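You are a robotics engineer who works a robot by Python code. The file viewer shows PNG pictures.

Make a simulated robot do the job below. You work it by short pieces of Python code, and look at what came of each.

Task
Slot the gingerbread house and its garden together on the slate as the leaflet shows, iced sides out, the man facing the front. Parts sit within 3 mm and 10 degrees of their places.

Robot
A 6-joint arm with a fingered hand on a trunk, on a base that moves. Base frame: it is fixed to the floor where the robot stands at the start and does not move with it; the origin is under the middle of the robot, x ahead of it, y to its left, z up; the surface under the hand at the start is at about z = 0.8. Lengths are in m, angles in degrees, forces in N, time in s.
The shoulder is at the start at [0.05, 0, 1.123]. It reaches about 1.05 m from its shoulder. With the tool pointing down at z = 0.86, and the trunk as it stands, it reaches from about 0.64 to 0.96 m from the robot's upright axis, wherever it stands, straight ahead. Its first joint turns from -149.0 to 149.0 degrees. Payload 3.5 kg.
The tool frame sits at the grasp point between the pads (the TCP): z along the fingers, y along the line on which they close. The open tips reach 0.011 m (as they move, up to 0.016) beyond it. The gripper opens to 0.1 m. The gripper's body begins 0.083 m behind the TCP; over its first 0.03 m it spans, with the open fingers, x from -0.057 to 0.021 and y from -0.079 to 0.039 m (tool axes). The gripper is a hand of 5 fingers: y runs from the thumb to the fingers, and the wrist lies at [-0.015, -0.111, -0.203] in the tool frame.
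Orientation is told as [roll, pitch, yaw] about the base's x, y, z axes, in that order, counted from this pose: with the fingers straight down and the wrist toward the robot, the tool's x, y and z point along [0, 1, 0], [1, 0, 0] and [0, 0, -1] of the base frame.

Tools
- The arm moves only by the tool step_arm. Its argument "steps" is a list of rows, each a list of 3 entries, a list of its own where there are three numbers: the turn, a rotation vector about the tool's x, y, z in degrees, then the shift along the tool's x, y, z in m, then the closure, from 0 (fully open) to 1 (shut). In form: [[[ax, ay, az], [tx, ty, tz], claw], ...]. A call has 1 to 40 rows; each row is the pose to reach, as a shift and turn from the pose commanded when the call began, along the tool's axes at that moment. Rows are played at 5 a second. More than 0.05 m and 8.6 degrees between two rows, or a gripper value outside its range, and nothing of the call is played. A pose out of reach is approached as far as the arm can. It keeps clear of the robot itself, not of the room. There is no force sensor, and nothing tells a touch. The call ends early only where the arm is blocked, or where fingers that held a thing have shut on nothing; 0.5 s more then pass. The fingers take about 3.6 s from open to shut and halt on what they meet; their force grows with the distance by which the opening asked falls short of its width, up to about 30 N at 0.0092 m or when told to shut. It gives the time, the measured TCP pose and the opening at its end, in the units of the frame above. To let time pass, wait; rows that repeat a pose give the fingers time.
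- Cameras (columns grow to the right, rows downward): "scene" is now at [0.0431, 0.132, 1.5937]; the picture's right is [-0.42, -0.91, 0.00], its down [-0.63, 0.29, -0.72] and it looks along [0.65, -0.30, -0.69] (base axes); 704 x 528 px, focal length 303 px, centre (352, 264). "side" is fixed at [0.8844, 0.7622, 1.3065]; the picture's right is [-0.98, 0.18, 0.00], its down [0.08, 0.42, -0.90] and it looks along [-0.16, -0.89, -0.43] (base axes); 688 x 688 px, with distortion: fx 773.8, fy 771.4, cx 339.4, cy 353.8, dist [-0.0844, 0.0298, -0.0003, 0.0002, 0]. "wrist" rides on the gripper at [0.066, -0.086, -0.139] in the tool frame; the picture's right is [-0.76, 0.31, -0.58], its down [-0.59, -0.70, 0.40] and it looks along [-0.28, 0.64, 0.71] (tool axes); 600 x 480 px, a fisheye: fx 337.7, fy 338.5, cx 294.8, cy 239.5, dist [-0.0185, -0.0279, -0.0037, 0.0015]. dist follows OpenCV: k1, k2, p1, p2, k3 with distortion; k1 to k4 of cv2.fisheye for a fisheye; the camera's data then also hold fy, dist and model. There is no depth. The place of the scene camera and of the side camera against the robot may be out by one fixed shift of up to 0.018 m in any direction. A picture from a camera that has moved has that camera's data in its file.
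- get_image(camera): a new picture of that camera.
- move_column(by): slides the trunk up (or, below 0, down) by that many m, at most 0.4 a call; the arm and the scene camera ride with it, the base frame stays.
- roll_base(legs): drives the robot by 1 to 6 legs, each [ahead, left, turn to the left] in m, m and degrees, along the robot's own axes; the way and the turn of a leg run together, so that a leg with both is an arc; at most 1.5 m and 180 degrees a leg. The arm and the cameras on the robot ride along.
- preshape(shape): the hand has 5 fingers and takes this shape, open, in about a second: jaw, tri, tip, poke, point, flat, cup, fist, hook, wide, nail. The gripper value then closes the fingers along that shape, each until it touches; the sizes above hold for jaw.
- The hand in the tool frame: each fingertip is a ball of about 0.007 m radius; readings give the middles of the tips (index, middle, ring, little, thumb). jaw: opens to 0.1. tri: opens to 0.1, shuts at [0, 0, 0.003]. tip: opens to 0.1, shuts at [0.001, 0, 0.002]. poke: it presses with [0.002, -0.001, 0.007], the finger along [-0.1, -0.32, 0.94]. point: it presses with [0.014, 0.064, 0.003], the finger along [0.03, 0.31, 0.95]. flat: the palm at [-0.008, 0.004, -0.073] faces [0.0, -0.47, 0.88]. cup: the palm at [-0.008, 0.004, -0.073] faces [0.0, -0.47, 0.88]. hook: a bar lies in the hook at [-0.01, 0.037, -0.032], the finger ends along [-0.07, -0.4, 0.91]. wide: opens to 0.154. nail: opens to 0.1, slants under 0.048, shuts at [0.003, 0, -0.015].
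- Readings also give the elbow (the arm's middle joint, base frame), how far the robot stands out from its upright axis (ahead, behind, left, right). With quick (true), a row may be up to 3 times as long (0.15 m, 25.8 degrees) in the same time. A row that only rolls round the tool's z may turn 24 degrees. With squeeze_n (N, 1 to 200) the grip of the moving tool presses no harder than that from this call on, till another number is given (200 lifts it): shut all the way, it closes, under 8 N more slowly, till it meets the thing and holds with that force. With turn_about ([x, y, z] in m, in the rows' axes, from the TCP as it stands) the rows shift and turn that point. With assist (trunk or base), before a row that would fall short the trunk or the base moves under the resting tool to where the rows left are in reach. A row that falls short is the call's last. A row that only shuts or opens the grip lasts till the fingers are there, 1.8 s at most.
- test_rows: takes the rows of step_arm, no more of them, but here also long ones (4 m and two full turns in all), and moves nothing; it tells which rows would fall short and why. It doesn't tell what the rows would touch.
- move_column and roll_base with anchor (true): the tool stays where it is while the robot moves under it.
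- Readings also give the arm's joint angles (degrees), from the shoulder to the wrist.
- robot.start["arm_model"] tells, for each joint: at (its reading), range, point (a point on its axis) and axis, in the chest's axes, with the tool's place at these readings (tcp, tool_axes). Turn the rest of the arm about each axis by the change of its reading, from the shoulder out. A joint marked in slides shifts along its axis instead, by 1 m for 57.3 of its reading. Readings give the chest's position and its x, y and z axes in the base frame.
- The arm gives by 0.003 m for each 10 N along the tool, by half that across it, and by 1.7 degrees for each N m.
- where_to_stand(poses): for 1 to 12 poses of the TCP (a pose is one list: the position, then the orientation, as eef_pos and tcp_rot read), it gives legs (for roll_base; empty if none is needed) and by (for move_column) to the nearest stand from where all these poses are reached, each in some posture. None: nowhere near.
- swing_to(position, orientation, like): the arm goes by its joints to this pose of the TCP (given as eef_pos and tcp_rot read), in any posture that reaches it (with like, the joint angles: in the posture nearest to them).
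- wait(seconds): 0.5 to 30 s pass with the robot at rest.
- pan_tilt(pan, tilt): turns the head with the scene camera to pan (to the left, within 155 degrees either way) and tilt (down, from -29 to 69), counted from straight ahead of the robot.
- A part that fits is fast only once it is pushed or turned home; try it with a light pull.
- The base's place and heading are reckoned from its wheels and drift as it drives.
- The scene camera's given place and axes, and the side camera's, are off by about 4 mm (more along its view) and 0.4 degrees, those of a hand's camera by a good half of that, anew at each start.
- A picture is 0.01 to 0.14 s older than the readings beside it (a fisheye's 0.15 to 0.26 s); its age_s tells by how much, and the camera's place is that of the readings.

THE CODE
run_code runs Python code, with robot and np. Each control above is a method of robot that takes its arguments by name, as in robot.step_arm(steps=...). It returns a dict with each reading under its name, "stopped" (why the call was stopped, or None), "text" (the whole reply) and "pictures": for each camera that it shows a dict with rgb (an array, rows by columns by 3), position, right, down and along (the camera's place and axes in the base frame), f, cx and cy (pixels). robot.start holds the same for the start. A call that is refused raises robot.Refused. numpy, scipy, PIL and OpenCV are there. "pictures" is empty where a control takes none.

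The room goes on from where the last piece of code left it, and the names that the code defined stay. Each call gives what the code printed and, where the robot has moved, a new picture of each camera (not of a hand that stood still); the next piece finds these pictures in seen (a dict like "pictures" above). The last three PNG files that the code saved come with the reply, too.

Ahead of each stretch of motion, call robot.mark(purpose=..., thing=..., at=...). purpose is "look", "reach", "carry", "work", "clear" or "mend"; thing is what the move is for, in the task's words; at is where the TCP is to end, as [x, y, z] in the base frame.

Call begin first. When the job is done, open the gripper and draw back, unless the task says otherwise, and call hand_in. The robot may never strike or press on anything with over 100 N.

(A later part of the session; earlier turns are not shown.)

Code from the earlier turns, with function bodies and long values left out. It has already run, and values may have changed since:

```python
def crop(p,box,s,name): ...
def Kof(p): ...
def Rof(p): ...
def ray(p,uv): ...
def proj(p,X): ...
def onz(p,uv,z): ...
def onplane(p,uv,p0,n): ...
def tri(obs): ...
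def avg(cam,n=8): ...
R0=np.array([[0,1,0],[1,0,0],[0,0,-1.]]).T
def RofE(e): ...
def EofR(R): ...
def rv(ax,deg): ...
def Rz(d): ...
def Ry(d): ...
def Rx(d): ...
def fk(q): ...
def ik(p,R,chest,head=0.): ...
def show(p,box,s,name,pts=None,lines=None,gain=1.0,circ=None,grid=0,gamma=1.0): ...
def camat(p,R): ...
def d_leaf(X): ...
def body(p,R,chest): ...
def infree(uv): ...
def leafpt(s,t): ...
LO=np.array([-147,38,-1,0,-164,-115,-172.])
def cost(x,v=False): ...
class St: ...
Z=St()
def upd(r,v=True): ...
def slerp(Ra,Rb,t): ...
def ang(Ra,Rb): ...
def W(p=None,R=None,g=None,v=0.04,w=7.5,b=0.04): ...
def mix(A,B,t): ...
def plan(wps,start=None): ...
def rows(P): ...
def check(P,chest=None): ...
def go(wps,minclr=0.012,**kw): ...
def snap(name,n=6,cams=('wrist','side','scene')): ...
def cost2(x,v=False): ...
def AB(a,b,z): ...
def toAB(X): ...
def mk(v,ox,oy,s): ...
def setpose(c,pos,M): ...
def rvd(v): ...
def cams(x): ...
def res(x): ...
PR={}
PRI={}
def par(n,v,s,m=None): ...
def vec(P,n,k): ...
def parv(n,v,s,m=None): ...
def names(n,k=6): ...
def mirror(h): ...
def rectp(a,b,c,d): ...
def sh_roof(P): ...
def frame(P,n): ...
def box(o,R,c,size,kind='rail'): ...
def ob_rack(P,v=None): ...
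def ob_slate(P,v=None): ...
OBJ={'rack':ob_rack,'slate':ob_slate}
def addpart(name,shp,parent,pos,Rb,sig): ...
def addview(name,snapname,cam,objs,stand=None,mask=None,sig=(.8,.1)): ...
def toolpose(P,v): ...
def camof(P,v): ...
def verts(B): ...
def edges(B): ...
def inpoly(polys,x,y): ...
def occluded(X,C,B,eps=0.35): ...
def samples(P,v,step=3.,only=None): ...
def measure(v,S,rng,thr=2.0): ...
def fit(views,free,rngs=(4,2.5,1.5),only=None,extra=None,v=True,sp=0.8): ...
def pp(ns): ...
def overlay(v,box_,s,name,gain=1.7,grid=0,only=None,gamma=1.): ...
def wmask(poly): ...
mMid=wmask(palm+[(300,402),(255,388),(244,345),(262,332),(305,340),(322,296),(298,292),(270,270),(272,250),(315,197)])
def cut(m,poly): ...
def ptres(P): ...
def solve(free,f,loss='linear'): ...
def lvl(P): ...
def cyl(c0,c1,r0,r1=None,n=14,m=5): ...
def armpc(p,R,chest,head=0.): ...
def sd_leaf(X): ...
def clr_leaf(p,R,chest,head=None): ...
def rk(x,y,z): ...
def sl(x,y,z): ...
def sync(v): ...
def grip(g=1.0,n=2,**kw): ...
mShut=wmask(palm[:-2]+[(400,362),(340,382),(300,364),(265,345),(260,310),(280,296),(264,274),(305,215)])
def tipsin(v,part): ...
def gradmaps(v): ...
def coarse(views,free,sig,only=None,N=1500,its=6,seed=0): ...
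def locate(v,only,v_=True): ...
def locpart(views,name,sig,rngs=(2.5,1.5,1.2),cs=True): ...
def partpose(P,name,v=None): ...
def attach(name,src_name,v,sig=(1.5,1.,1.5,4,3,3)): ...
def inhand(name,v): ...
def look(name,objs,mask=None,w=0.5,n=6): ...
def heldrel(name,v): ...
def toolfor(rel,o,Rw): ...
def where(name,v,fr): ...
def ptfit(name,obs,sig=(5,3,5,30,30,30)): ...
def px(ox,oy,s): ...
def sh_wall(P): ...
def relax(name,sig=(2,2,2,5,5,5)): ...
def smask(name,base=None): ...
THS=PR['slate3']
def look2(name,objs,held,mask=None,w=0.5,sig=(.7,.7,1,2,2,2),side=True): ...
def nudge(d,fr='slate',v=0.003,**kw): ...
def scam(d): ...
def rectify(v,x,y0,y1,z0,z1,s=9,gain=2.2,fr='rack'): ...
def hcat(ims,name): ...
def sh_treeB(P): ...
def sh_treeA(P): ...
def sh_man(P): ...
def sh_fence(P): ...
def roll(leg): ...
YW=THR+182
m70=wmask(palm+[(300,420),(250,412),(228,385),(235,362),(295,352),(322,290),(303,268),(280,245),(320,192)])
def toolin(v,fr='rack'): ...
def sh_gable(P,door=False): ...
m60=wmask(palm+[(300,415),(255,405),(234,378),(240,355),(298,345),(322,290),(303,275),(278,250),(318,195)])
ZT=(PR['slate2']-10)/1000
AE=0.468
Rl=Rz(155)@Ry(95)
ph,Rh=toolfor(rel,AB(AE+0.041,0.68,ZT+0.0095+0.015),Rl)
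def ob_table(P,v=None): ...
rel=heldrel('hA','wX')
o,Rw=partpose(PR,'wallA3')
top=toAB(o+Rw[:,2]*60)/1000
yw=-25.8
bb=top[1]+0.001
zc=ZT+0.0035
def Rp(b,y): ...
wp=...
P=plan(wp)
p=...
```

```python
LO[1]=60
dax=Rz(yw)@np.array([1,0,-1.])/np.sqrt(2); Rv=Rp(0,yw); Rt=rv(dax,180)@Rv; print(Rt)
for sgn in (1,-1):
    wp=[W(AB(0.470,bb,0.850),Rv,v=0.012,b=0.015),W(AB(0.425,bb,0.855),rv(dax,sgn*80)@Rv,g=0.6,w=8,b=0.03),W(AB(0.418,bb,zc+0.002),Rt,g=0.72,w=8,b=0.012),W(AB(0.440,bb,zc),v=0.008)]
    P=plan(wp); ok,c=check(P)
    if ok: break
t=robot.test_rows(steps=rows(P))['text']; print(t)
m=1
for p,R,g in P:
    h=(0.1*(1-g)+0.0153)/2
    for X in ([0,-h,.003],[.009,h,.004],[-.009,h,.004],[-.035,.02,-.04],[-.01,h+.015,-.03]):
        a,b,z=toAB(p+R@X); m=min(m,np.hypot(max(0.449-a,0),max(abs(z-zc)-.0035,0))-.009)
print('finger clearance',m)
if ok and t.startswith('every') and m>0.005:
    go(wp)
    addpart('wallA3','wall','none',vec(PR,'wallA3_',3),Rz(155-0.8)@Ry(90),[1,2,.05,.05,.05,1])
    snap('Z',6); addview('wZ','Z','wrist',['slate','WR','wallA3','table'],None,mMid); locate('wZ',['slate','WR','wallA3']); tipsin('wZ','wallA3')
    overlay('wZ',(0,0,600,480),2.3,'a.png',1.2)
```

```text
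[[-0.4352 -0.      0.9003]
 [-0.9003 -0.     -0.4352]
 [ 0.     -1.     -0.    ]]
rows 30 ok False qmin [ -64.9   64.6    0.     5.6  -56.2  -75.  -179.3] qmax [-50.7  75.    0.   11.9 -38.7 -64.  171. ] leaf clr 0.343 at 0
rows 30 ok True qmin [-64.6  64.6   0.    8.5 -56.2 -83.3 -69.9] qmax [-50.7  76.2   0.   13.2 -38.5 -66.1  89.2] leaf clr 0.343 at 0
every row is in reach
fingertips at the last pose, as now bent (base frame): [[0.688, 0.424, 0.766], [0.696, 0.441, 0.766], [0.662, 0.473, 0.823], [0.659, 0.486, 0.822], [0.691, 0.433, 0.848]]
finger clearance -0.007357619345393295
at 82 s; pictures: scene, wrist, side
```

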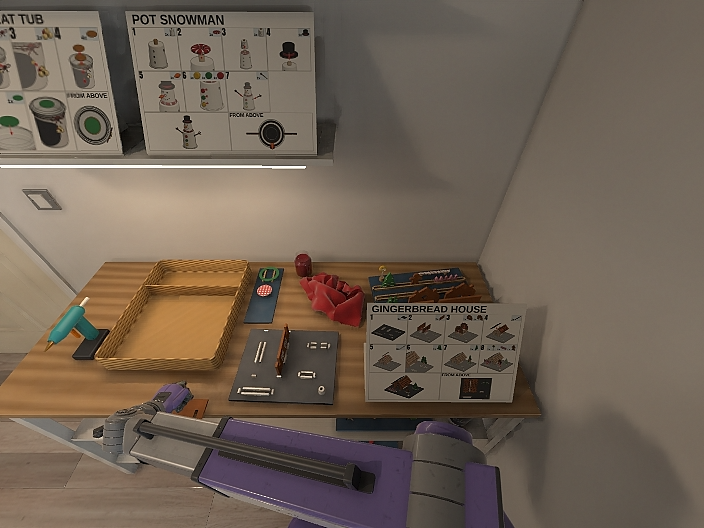

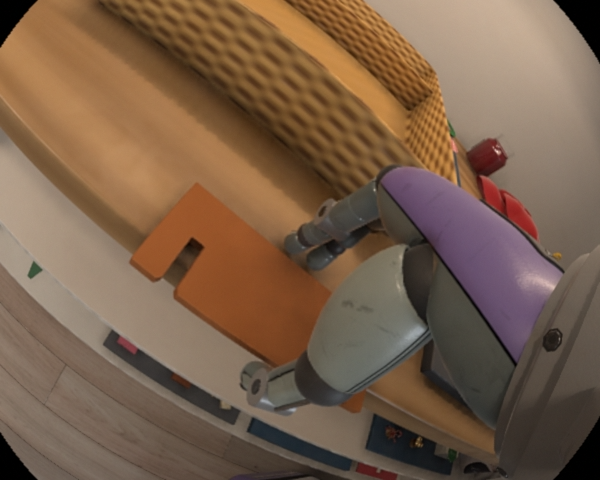

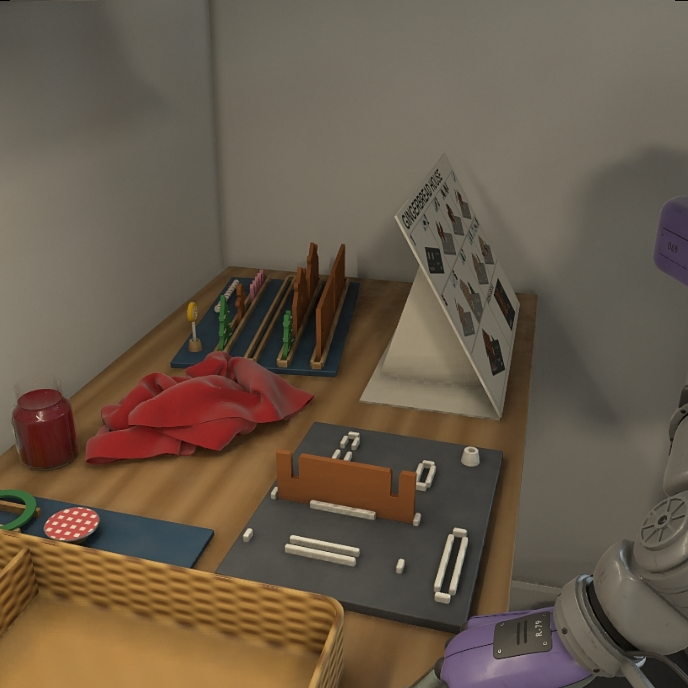

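```python
ms=[]
for p,R,g in P:
    h=(0.1*(1-g)+0.0153)/2; m=1
    for X in ([0,-h,.003],[.009,h,.004],[-.009,h,.004],[-.035,.02,-.04],[-.01,h+.015,-.03]):
        a,b,z=toAB(p+R@X); m=min(m,np.hypot(max(0.449-a,a-0.509,0),max(abs(z-zc)-.0035,0))-.008)
    ms.append(m)
print(np.round(np.array(ms)*1000))
if min(ms)>0.001 and min(ms[3:])>0.008:
    go(wp)
    addpart('wallA3','wall','none',vec(PR,'wallA3_',3),Rz(155-0.8)@Ry(90),[1,2,.05,.05,.05,1])
    snap('Z',6); addview('wZ','Z','wrist',['slate','WR','wallA3','table'],None,mMid); locate('wZ',['slate','WR']); relax('wallA3',[2,3,.5,.05,.05,1]); locpart(['wZ'],'wallA3',[2,2,0,0,0,.5]); tipsin('wZ','wallA3')
    overlay('wZ',(0,0,600,480),2.3,'a.png',1.2)
```

```text
[ 2.  4. 12. 23. 29. 29. 28. 27. 25. 24. 22. 20. 18. 16. 15. 15. 14. 13. 10.  8.  8. 10. 12. 15. 17. 20. 17. 13. 11. 11.]
rows 30 ok True qmin [-64.6  64.6   0.    8.5 -56.2 -83.3 -69.9] qmax [-50.7  76.2   0.   13.2 -38.5 -66.1  89.2] leaf clr 0.343 at 0
t 88.1 stopped None pos [0.6881, 0.4335, 0.8078] [106.5, 89.7, -99.6] gap 0.0272 q [-63.0, 64.9, 0.0, 11.8, -56.0, -74.4, -70.3] chest [0.1787, -0.0148, 1.2103] err mm [ 0.  -1.   3.7] deg [-0.3   0.05 -0.3 ]
coarse 0.68 -> 0.77 [-0.1 -0.3 -1.7]
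wZ slate 240/242 0.22
vZ_0=-1.50(0.85)  vZ_1=0.78(0.85)  vZ_2=-1.09(0.67)  vZ_3=0.01(0.12)  vZ_4=0.04(0.10)  vZ_5=0.10(0.09)
coarse 0.53 -> 0.68 [-1.8 -1.1  0.1]
wZ wallA3 188/197 0.24
wallA3_0=749.10(0.51)  wallA3_1=401.87(0.31)  wallA3_2=802.87(0.29)  wallA3_3=0.02(0.05)  wallA3_4=0.01(0.05)  wallA3_5=-0.02(0.19)
tips in part frame (idx,mid,thumb) [[16.2, 6.0, 66.3], [17.0, -10.7, 67.4], [-25.6, -2.4, 67.3]]
at 88 s; pictures: scene, wrist, side, a.png
```

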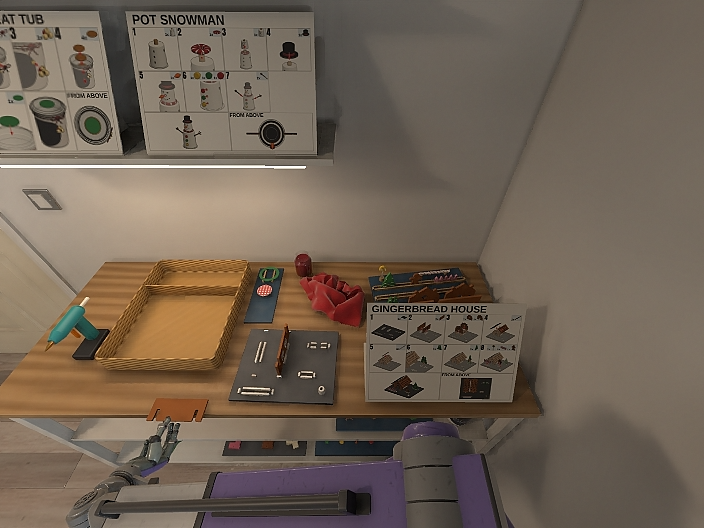

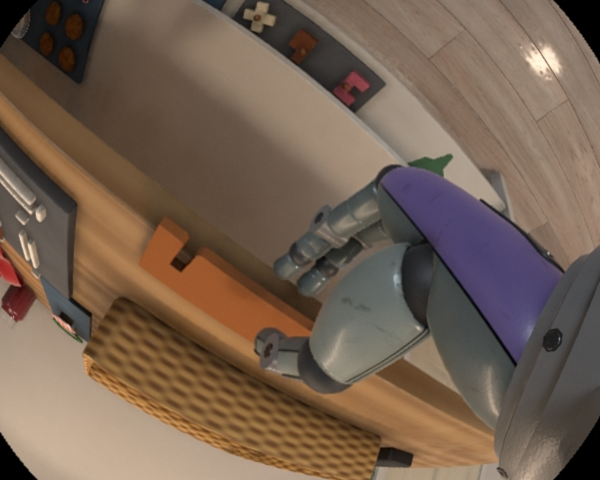

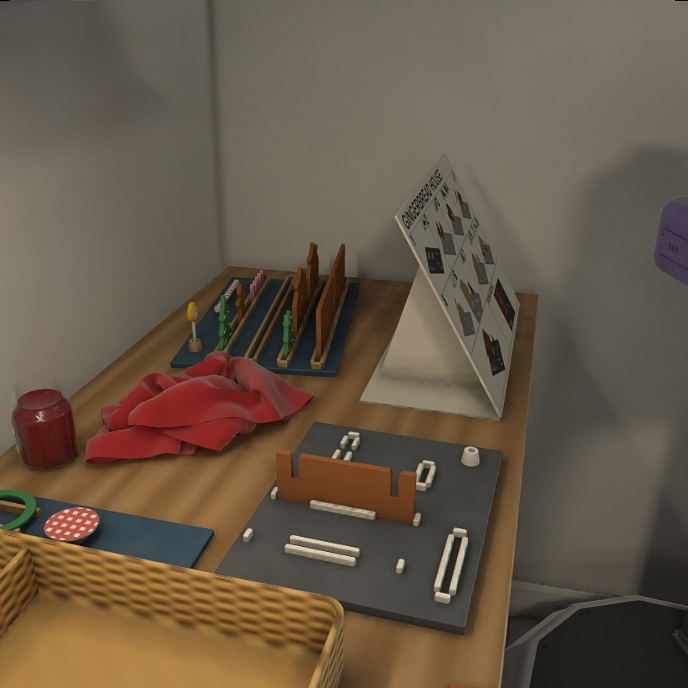

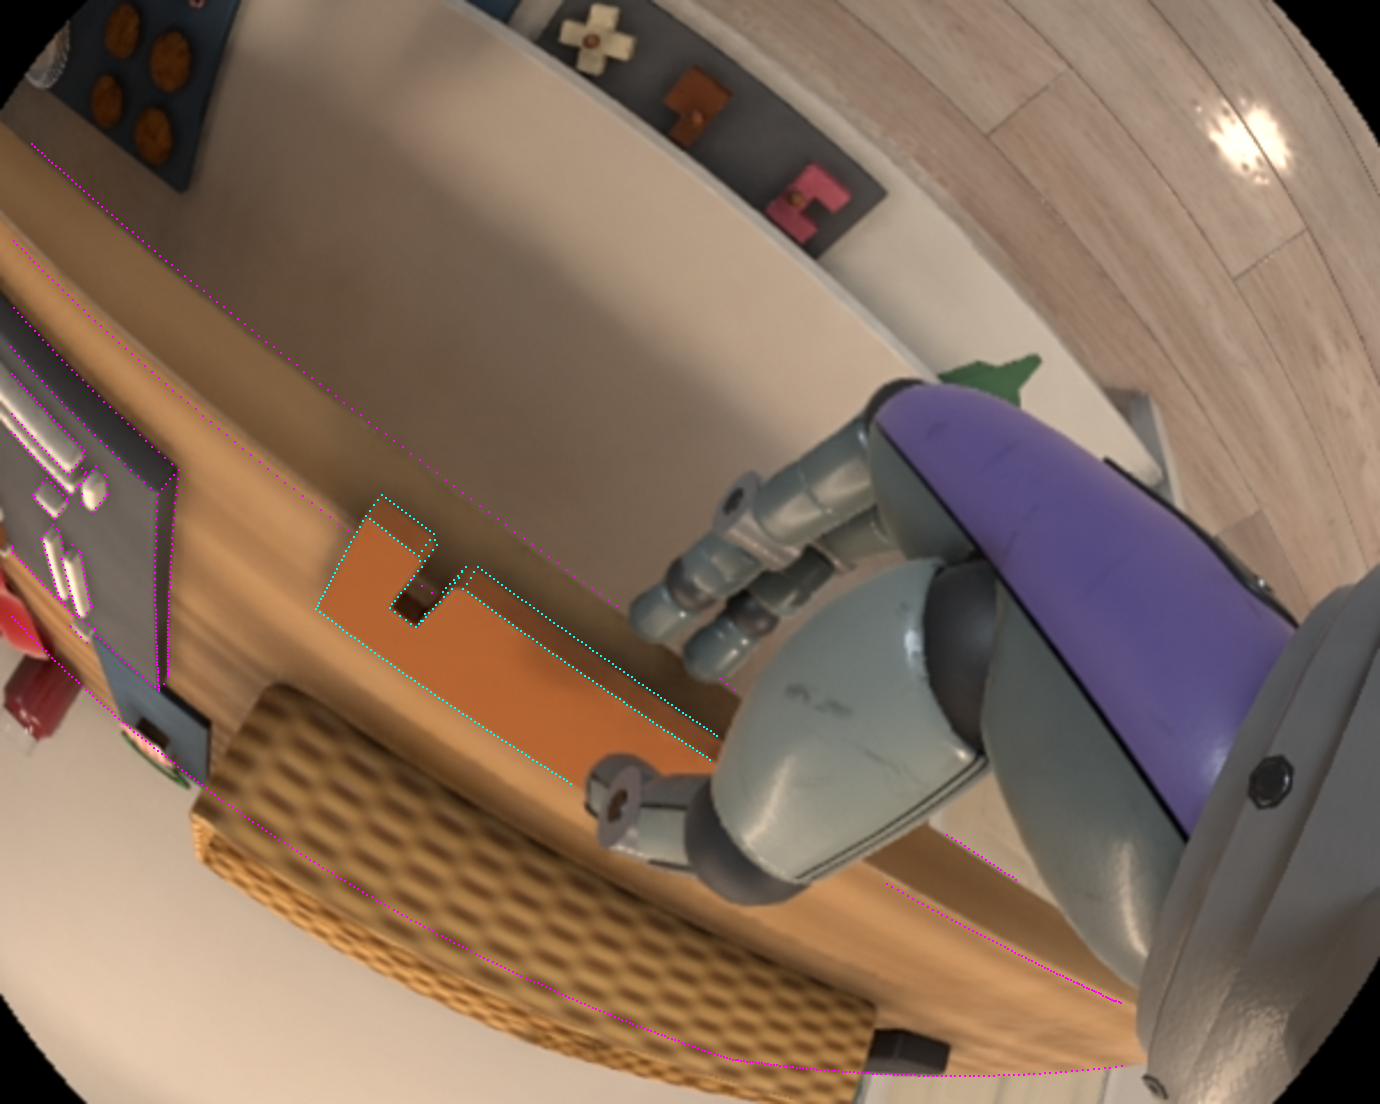

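```python
def pinchin(v,part):
    p,R=toolpose(PR,v); o,Rw=partpose(PR,part,v); return Rw.T@(p+R@[0,0,3.3]-o),Rw
sync('wZ'); c,Rw=pinchin('wZ','wallA3'); print(c)
go([W(Z.p+Rw@(np.array([-0.3,0,48.7])-c)/1000,g=0.85,v=0.005)])
r=grip(1.0,2,squeeze_n=8)
snap('a',6); addview('wa','a','wrist',['slate','WR','wallA3','table'],None,mShut); locate('wa',['slate','WR']); relax('wallA3',[2,2,1,2,2,1]); locpart(['wa'],'wallA3',[1,1,1,1,1,.5]); tipsin('wa','wallA3')
overlay('wa',(0,100,500,480),2.7,'a.png',1.2)
```

```text
sync [-1.54  0.2   2.7 ] [-0.37  0.07 -0.09]
[-3.9375 -2.3448 67.3182]
rows 7 ok True qmin [-62.9  64.4   0.   11.9 -56.6 -74.5 -70.9] qmax [-61.2  64.7   0.   11.9 -56.1 -73.  -70.3] leaf clr 0.361 at 6
t 90.2 stopped None pos [0.7017, 0.4261, 0.8022] [75.1, 89.7, -130.6] gap 0.0149 q [-61.5, 64.5, 0.0, 11.9, -56.4, -72.9, -70.9] chest [0.1777, -0.0138, 1.2102] err mm [-0.6  1.6 -1. ] deg [0.14 0.13 0.19]
t 92.2 stopped None pos [0.701, 0.4231, 0.8014] [78.0, 89.6, -127.7] gap 0.004 q [-61.5, 64.5, 0.0, 11.8, -56.4, -72.9, -70.9] chest [0.1776, -0.0141, 1.2102] err mm [-1.3 -1.4 -1.8] deg [0.05 0.18 0.19]
[[0.0089, 0.0064, 0.0021], [-0.0092, 0.0073, 0.0042], [-0.0233, -0.0193, -0.0496], [-0.0306, -0.018, -0.0601], [-0.0001, -0.0124, 0.0019]]
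coarse 0.75 -> 0.78 [ 0.7 -1.4 -1.1]
wa slate 237/237 0.24
va_0=-1.23(0.78)  va_1=0.71(0.82)  va_2=-0.40(0.64)  va_3=-0.01(0.12)  va_4=-0.03(0.10)  va_5=0.00(0.09)
coarse 0.63 -> 0.69 [ 0.1 -0.8 -0.8  0.   0.1 -0. ]
wa wallA3 196/201 0.14
wallA3_0=749.55(0.43)  wallA3_1=401.52(0.23)  wallA3_2=801.66(0.19)  wallA3_3=0.12(0.12)  wallA3_4=0.06(0.14)  wallA3_5=0.54(0.23)
tips in part frame (idx,mid,thumb) [[6.7, 8.4, 52.5], [7.8, -9.7, 50.2], [-12.0, -0.8, 52.6]]
at 92 s; pictures: scene, wrist, side, a.png
```

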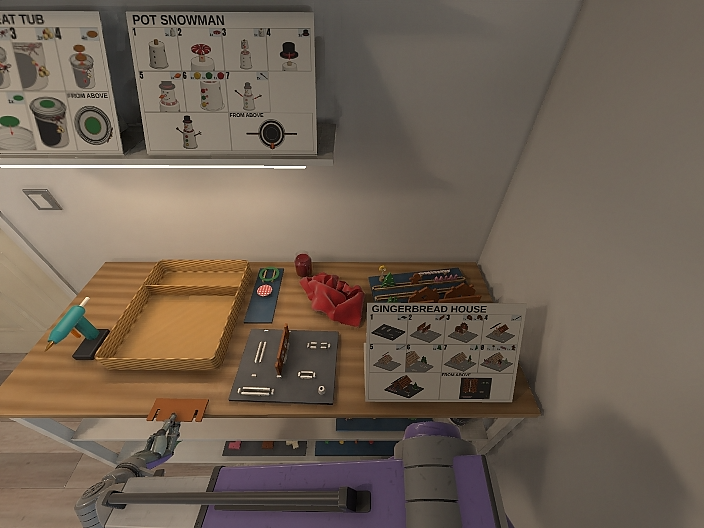

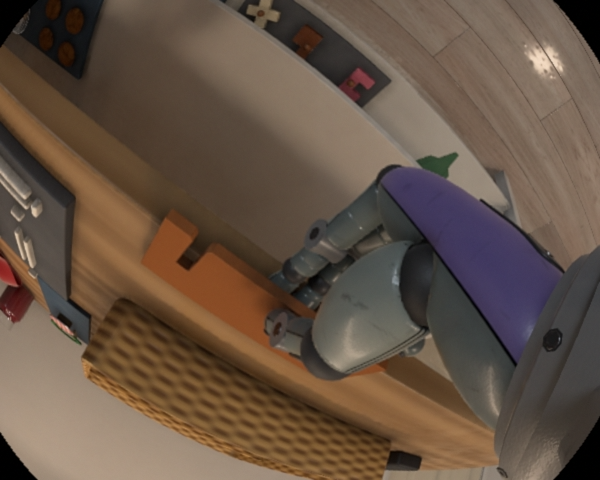

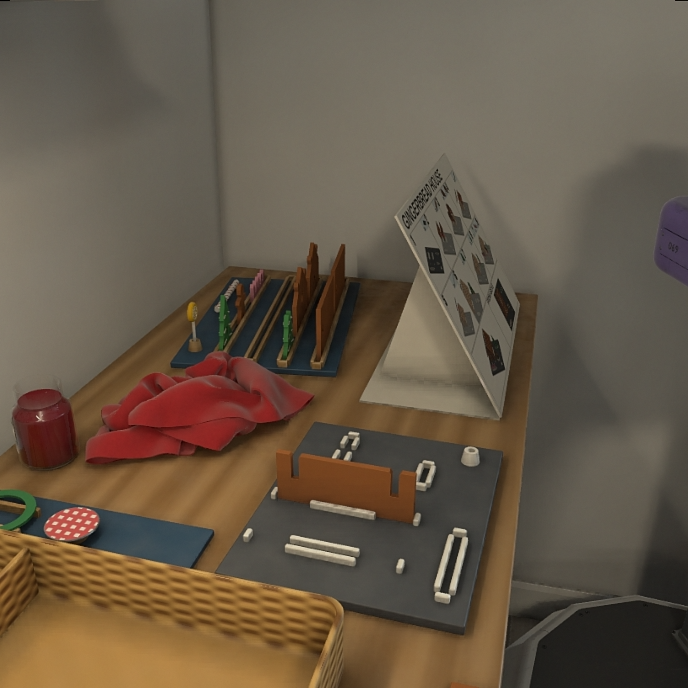

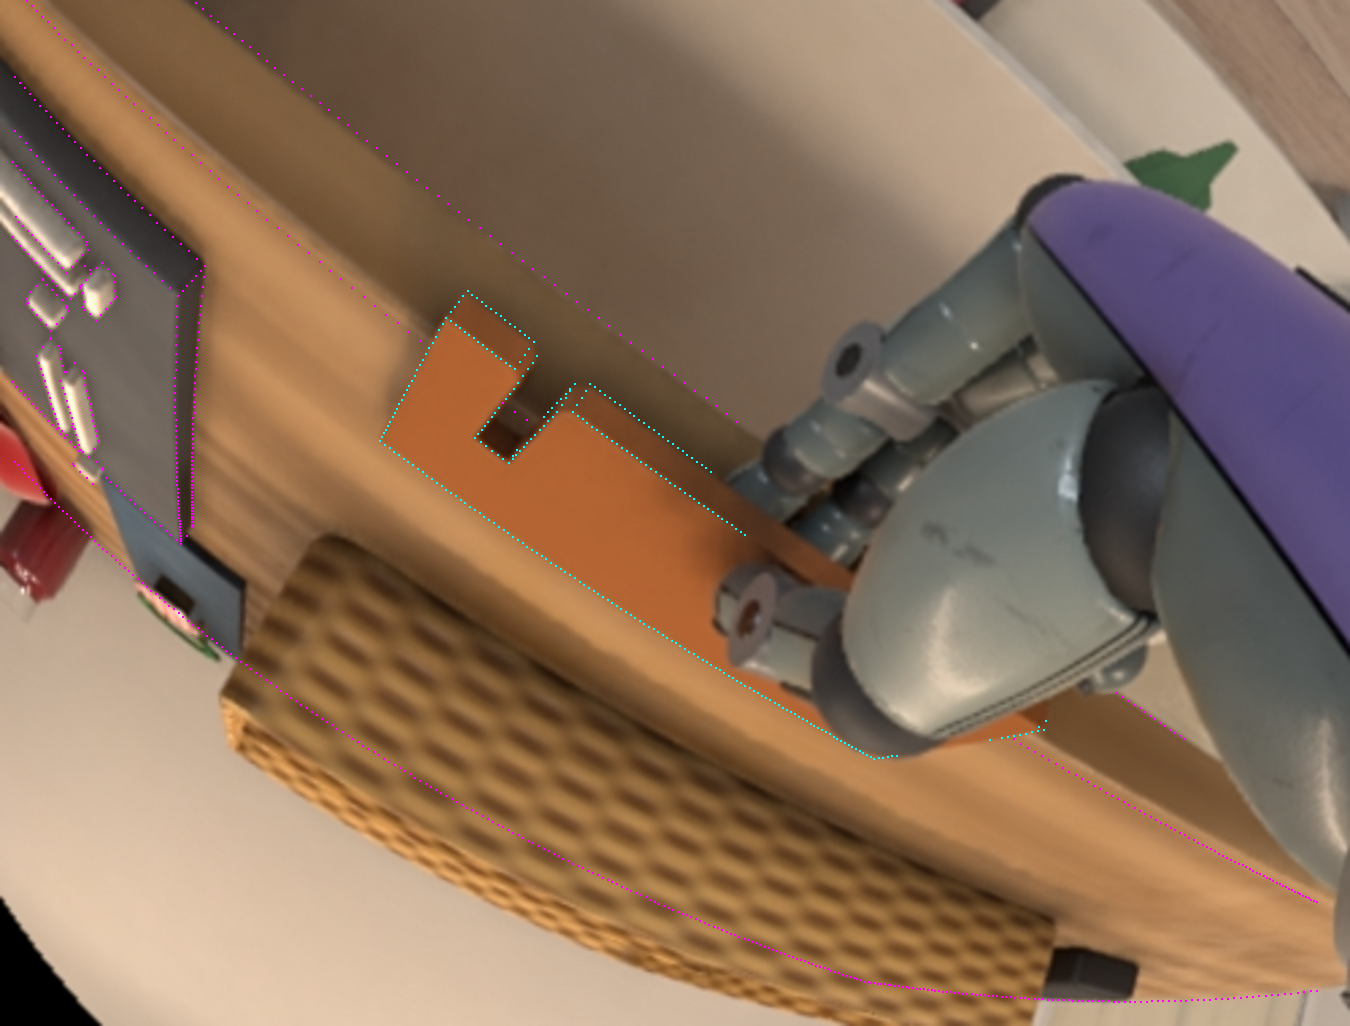

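```python
zt=Z.R[:,2].copy()
go([W(Z.p-zt*0.0055,v=0.003)])
r=grip(0.86,1)
go([W(Z.p+zt*0.0055+[0,0,-0.0005],v=0.003)])
r=grip(1.0,2)
snap('b',6); addview('wb','b','wrist',['slate','WR','wallA3','table'],None,mShut); locate('wb',['slate','WR'])
PR['wallA3_0']-=zt[0]*4.5; PR['wallA3_1']-=zt[1]*4.5
relax('wallA3',[2,2,1,2,2,2]); locpart(['wb'],'wallA3',[1.5,1.5,1,1,1,2]); tipsin('wb','wallA3'); o,Rw=partpose(PR,'wallA3'); print(toAB(o+Rw[:,2]*60))
overlay('wb',(0,100,500,480),2.7,'a.png',1.2)
```

```text
rows 4 ok True qmin [-61.6  64.4   0.   11.9 -56.7 -73.3 -70.9] qmax [-61.2  64.4   0.   11.9 -56.5 -73.  -70.7] leaf clr 0.362 at 0
t 93.3 stopped None pos [0.6984, 0.4274, 0.8031] [103.7, 89.7, -102.3] gap 0.0038 q [-61.8, 64.5, 0.0, 11.8, -56.5, -73.3, -70.6] chest [0.1781, -0.0143, 1.2102] err mm [ 1.1  0.5 -0.1] deg [ 0.07 -0.   -0.11]
t 95.1 stopped None pos [0.6983, 0.4275, 0.8031] [107.4, 89.7, -98.6] gap 0.0126 q [-61.8, 64.5, 0.0, 11.8, -56.5, -73.3, -70.6] chest [0.178, -0.0143, 1.2102] err mm [ 1.   0.6 -0.1] deg [ 0.07 -0.02 -0.11]
[[0.009, 0.013, 0.0042], [-0.009, 0.014, 0.0038], [-0.024, -0.0169, -0.0419], [-0.0332, -0.0158, -0.0506], [0.0007, -0.0149, 0.0026]]
rows 4 ok True qmin [-61.6  64.4   0.   11.9 -56.7 -73.3 -70.9] qmax [-61.2  64.4   0.   11.9 -56.5 -73.  -70.7] leaf clr 0.361 at 3
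t 96.4 stopped None pos [0.7015, 0.4233, 0.8029] [76.5, 89.7, -129.4] gap 0.0131 q [-61.4, 64.5, 0.0, 11.8, -56.4, -72.9, -70.9] chest [0.1775, -0.014, 1.2102] err mm [-0.8 -1.2  0.2] deg [ 0.13  0.12 -0.01]
t 98.2 stopped None pos [0.7015, 0.4236, 0.8028] [74.7, 89.8, -131.1] gap 0.0038 q [-61.4, 64.5, 0.0, 11.8, -56.4, -72.8, -70.9] chest [0.1776, -0.0139, 1.2102] err mm [-0.8 -0.9  0.1] deg [0.21 0.06 0.09]
[[0.0096, 0.0078, 0.0016], [-0.0081, 0.0079, 0.0033], [-0.0239, -0.0192, -0.0491], [-0.0312, -0.0179, -0.058], [-0.0004, -0.0107, 0.0028]]
coarse 0.72 -> 0.76 [-0.5 -0.3 -1. ]
wb slate 235/237 0.22
vb_0=-2.05(0.77)  vb_1=1.01(0.81)  vb_2=-0.44(0.64)  vb_3=0.03(0.11)  vb_4=-0.01(0.10)  vb_5=0.06(0.09)
coarse 0.56 -> 0.66 [ 0.6 -0.7  0.6 -0.1  0.2 -0.7]
wb wallA3 188/202 0.13
wallA3_0=746.36(0.43)  wallA3_1=402.17(0.25)  wallA3_2=802.36(0.20)  wallA3_3=0.17(0.12)  wallA3_4=-0.14(0.14)  wallA3_5=-0.62(0.23)
tips in part frame (idx,mid,thumb) [[7.8, 9.1, 50.1], [8.0, -8.6, 48.7], [-10.6, -1.1, 49.0]]
[446.4876 681.3835 802.3083]
at 98 s; pictures: scene, wrist, side, a.png
```

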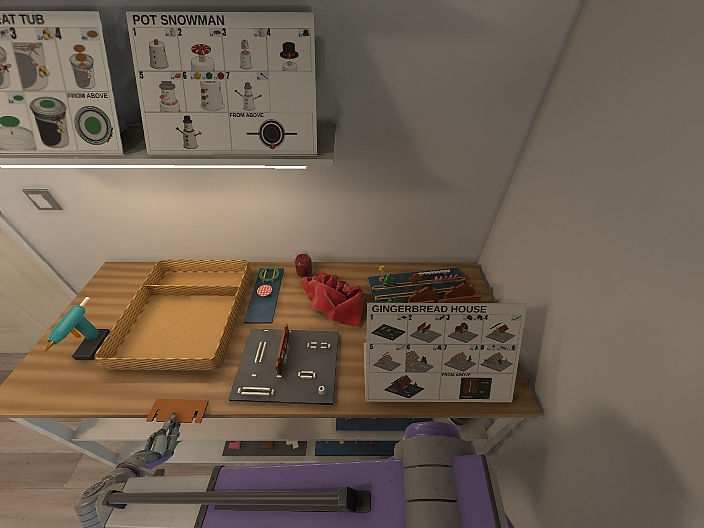

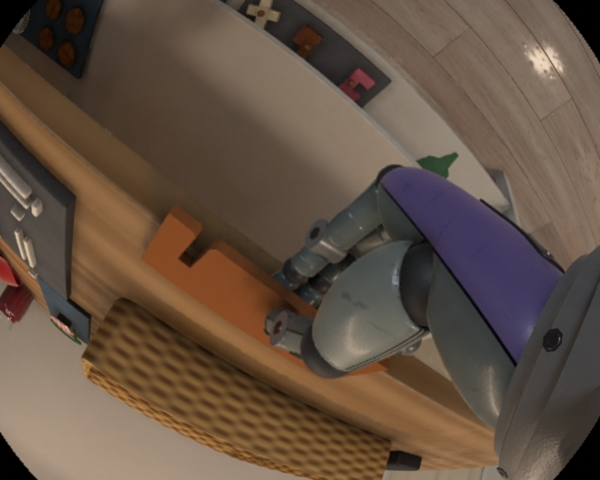

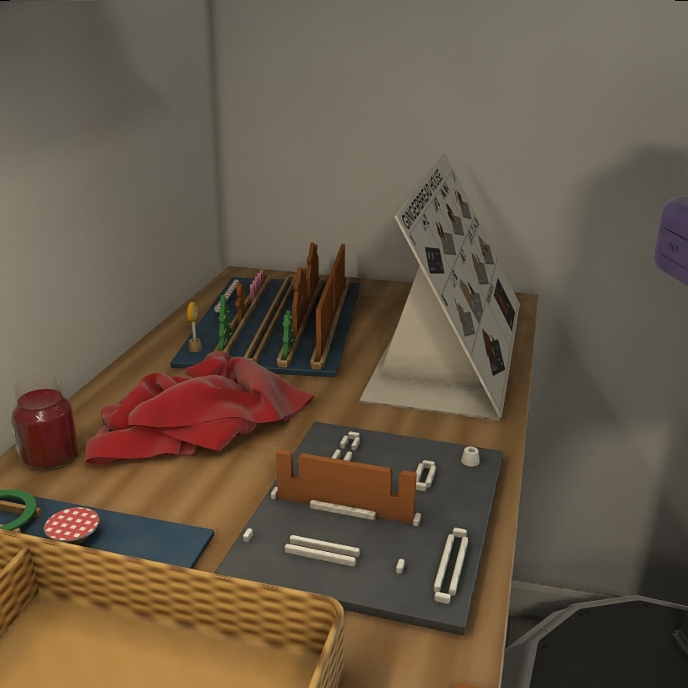

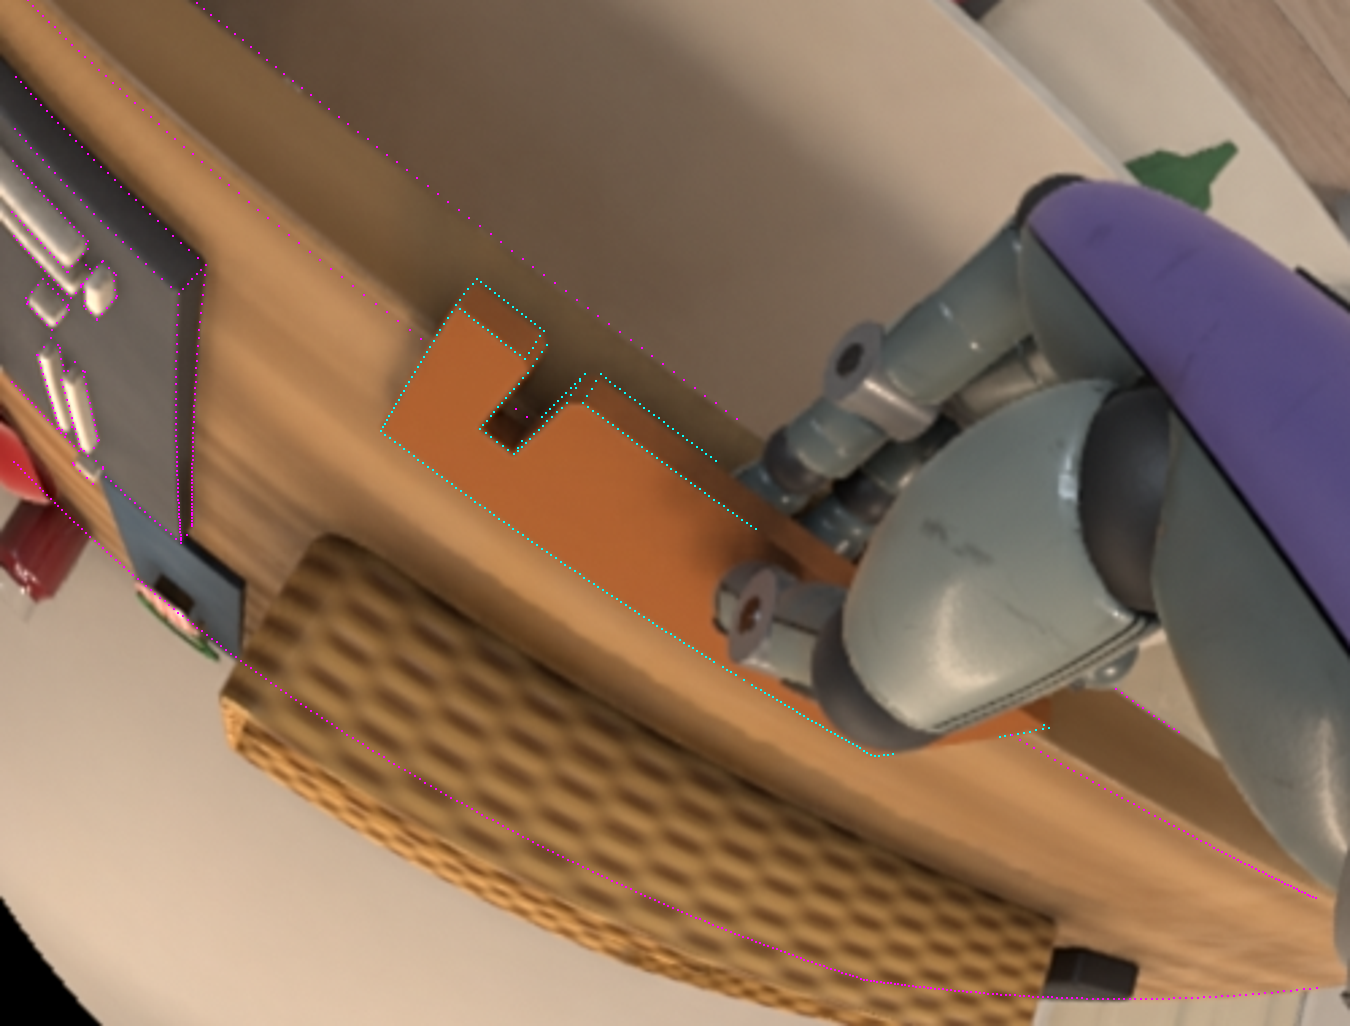

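```python
attach('hA','wallA3','wb'); inhand('hA','wb')
p,R=toolpose(PR,'wb'); piv=Z.p+(o-p)/1000+[0,0,-0.0035]; ax=-Rw[:,1]
robot.mark(purpose='carry',thing='side wall',at=sl(30,93,52).tolist())
wp=[W(piv+rv(ax,t)@(Z.p-piv)+[0,0,0.010*t/90],rv(ax,t)@Z.R,v=0.01,w=5,b=0.02) for t in (15,30,45,60,75,90)]
print(EofR(wp[-1]['R']),toAB(wp[-1]['p']))
go(wp)
relax('hA',(2,2,2,6,6,12)); look('c',['slate','WR','hA'],w=0.5); coarse(['wc'],names('hA_'),[1,1,1.5,4,4,8],['hA']); locpart(['wc'],'hA',[1,1,1,2,2,2]); inhand('hA','wc'); tipsin('wc','hA')
overlay('wc',(0,60,500,480),2.6,'a.png',1.2)
```

```text
pinch point in part [ 0.05 -0.6  48.85] normal in tool [-0.5 89.5  0.1] e in tool [89.1  0.5 -0.7]
[ -0.739    0.1047 154.1553] [0.5123 0.68   0.8611]
rows 21 ok True qmin [ -60.9   64.7    0.    10.1  -55.7  -99.1 -124. ] qmax [-31.   79.7   0.   15.4  31.  -69.9 -71.6] leaf clr 0.279 at 20
t 102.9 stopped None pos [0.7528, 0.3991, 0.86] [-0.8, -0.3, 154.3] gap 0.0022 q [-31.1, 78.8, 0.0, 15.5, 31.3, -99.4, -124.1] chest [0.1801, -0.0154, 1.2103] err mm [ 1.1 -0.7 -1.1] deg [0.23 0.34 0.14]
gap 0.0022 [[0.0076, 0.0065, 0.0022], [-0.0089, 0.0081, 0.0036], [-0.0006, -0.0102, 0.0028]]
coarse 0.79 -> 0.80 [0.2 0.2 0.3]
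wc slate 116/116 0.13
vc_0=0.73(0.66)  vc_1=0.35(0.25)  vc_2=0.90(1.04)  vc_3=-0.01(0.14)  vc_4=0.02(0.14)  vc_5=0.02(0.12)
coarse 0.39 -> 0.65 [-0.5 -0.5  1.2 -2.8  0.3 -1.6]
coarse 0.66 -> 0.66 [ 0.1 -0.   0.2 -0.3  0.2 -0.1]
wc hA 170/172 0.13
hA_0=-0.55(0.07)  hA_1=-0.55(0.35)  hA_2=0.81(0.63)  hA_3=-2.85(0.16)  hA_4=0.36(0.22)  hA_5=-1.74(0.16)
pinch point in part [ 0.65 -0.05 49.62] normal in tool [ 1.2 87.  -2.7] e in tool [88.3 -1.3 -1.1]
tips in part frame (idx,mid,thumb) [[7.3, 7.4, 50.0], [8.5, -9.1, 48.8], [-9.5, -0.4, 50.3]]
at 103 s; pictures: scene, wrist, side, a.png
```

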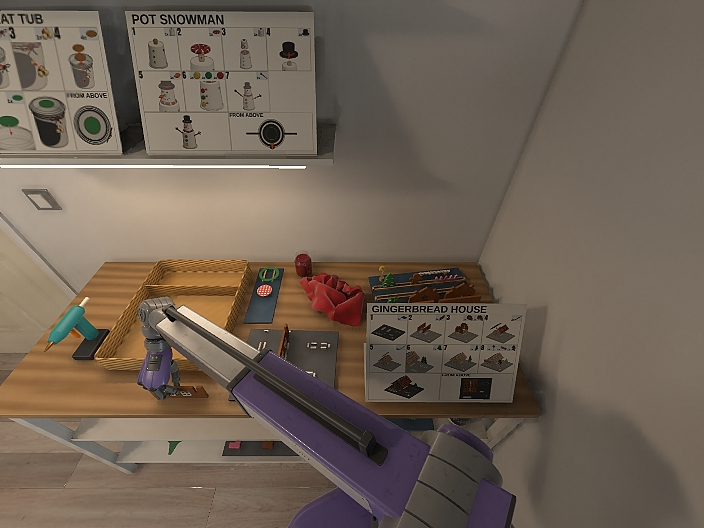

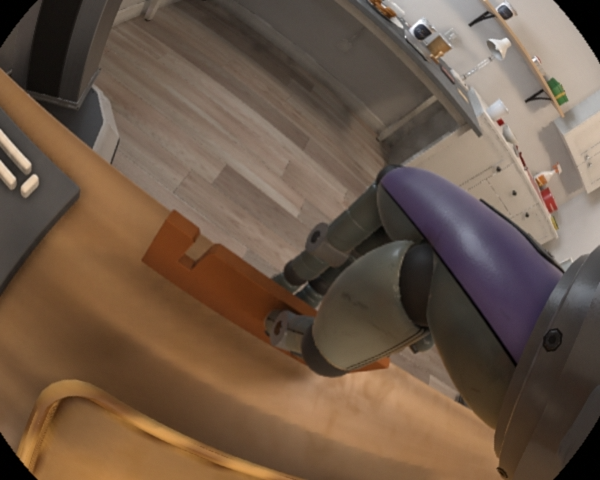

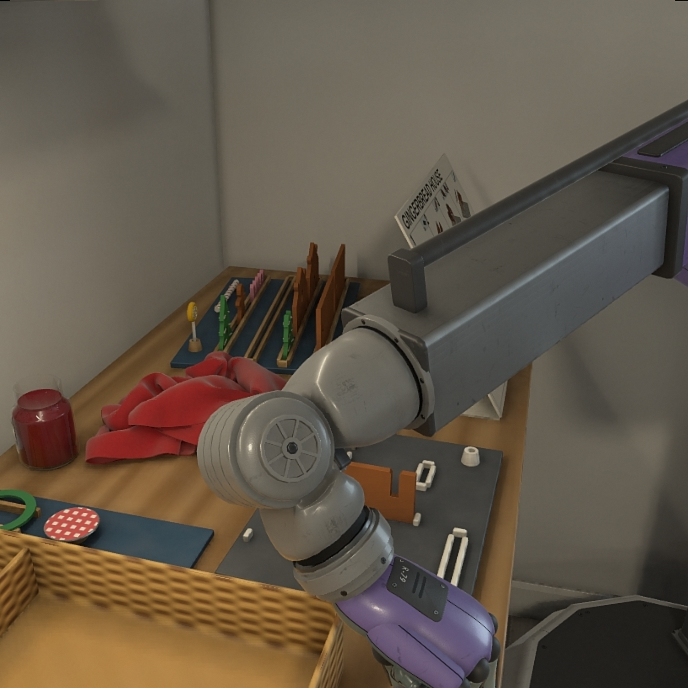

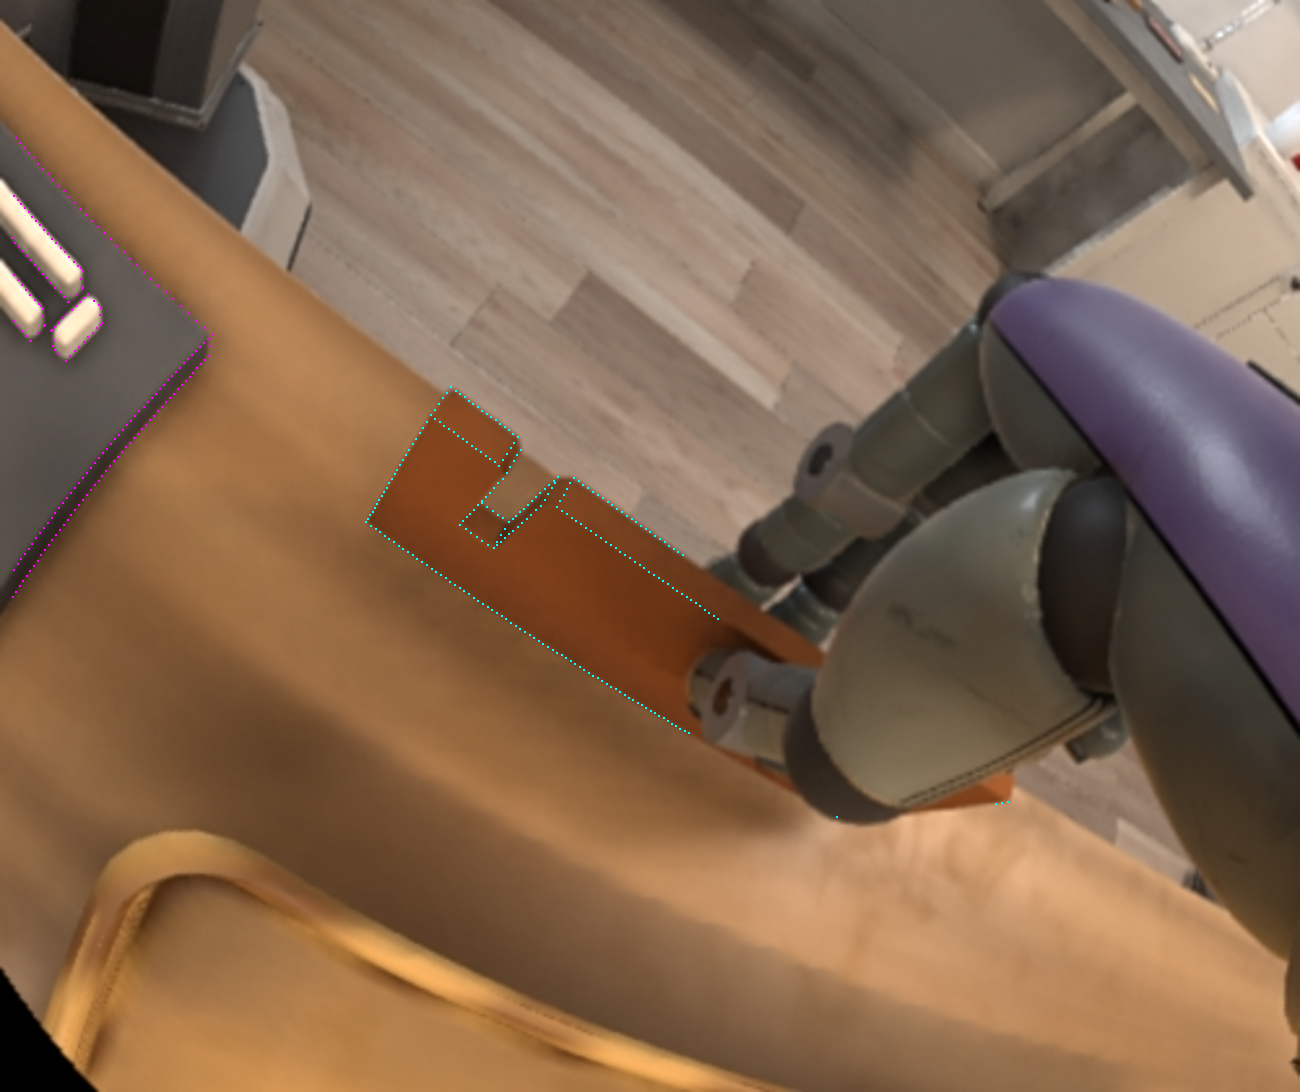

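```python
sync('wc'); rel=heldrel('hA','wc')
ph,Rh=toolfor(rel,sl(30,93,14),Rz(THS+90))
wp=[W(Z.p+AB(0.005,-0.02,0.075),v=0.02,b=0.03),W(ph+[0,0,0.06],Rh,v=0.025,w=6,b=0.03),W(ph,v=0.012)]
go(wp)
SLO=['slate','WR']; FIX=['rack','roofA','roofB','gabB','gabF','slate']
(x,M),rel=look2('d',SLO+['hA'],'hA')
overlay('wd',(0,100,440,480),3,'a.png',1.2); overlay('sd',(230,400,430,600),5,'b.png',1.4)
```

```text
sync [ 2.46  0.17 -0.63] [0.04 0.34 0.17]
rows 25 ok True qmin [ -31.    76.9    0.     3.7   30.1 -103.  -123.9] qmax [ -9.4  84.1   0.   15.5  35.8 -57.7 -63.4] leaf clr 0.145 at 24
t 108.8 stopped None pos [0.7967, 0.1634, 0.8762] [-1.4, 2.3, 61.7] gap 0.0075 q [-9.2, 76.8, 0.0, 3.9, 31.6, -57.4, -65.9] chest [0.178, -0.017, 1.2101] err mm [-0.1 -1.4 -1. ] deg [ 0.24 -0.42 -0.15]
gap 0.0075 [[0.0076, 0.0065, 0.0022], [-0.009, 0.0067, 0.0048], [-0.0001, -0.0096, 0.0016]]
coarse 0.68 -> 0.80 [-1.3 -0.7 -0.3]
wd slate 533/562 0.22
vd_0=-1.40(0.17)  vd_1=-0.91(0.16)  vd_2=0.23(0.15)  vd_3=0.06(0.10)  vd_4=0.00(0.11)  vd_5=-0.03(0.05)
coarse 0.50 -> 0.75 [ 0.1  0.3 -0.4  2.4  0.4  1.1]
wd hA 198/203 0.16
hA_0=-0.40(0.06)  hA_1=-0.28(0.27)  hA_2=0.11(0.46)  hA_3=-0.37(0.14)  hA_4=1.29(0.20)  hA_5=-0.94(0.13)
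wd slate 504/528 0.21|WR 275/308 0.29|hA 197/204 0.16
sd slate 506/506 0.16|WR 103/105 0.30|hA 192/207 0.26
pinch point in part [ 0.75 -0.27 48.12] normal in tool [ 0.5 89.4 -0.3] e in tool [87.9 -0.5 -2. ]
hA in slate [28.92 88.69 15.22] yaw,pitch,roll [89.02  2.05  0.57]
sync [-1.45 -2.08 -0.34] [ 0.16 -0.48 -0.18]
at 109 s; pictures: scene, wrist, side, a.png, b.png
```

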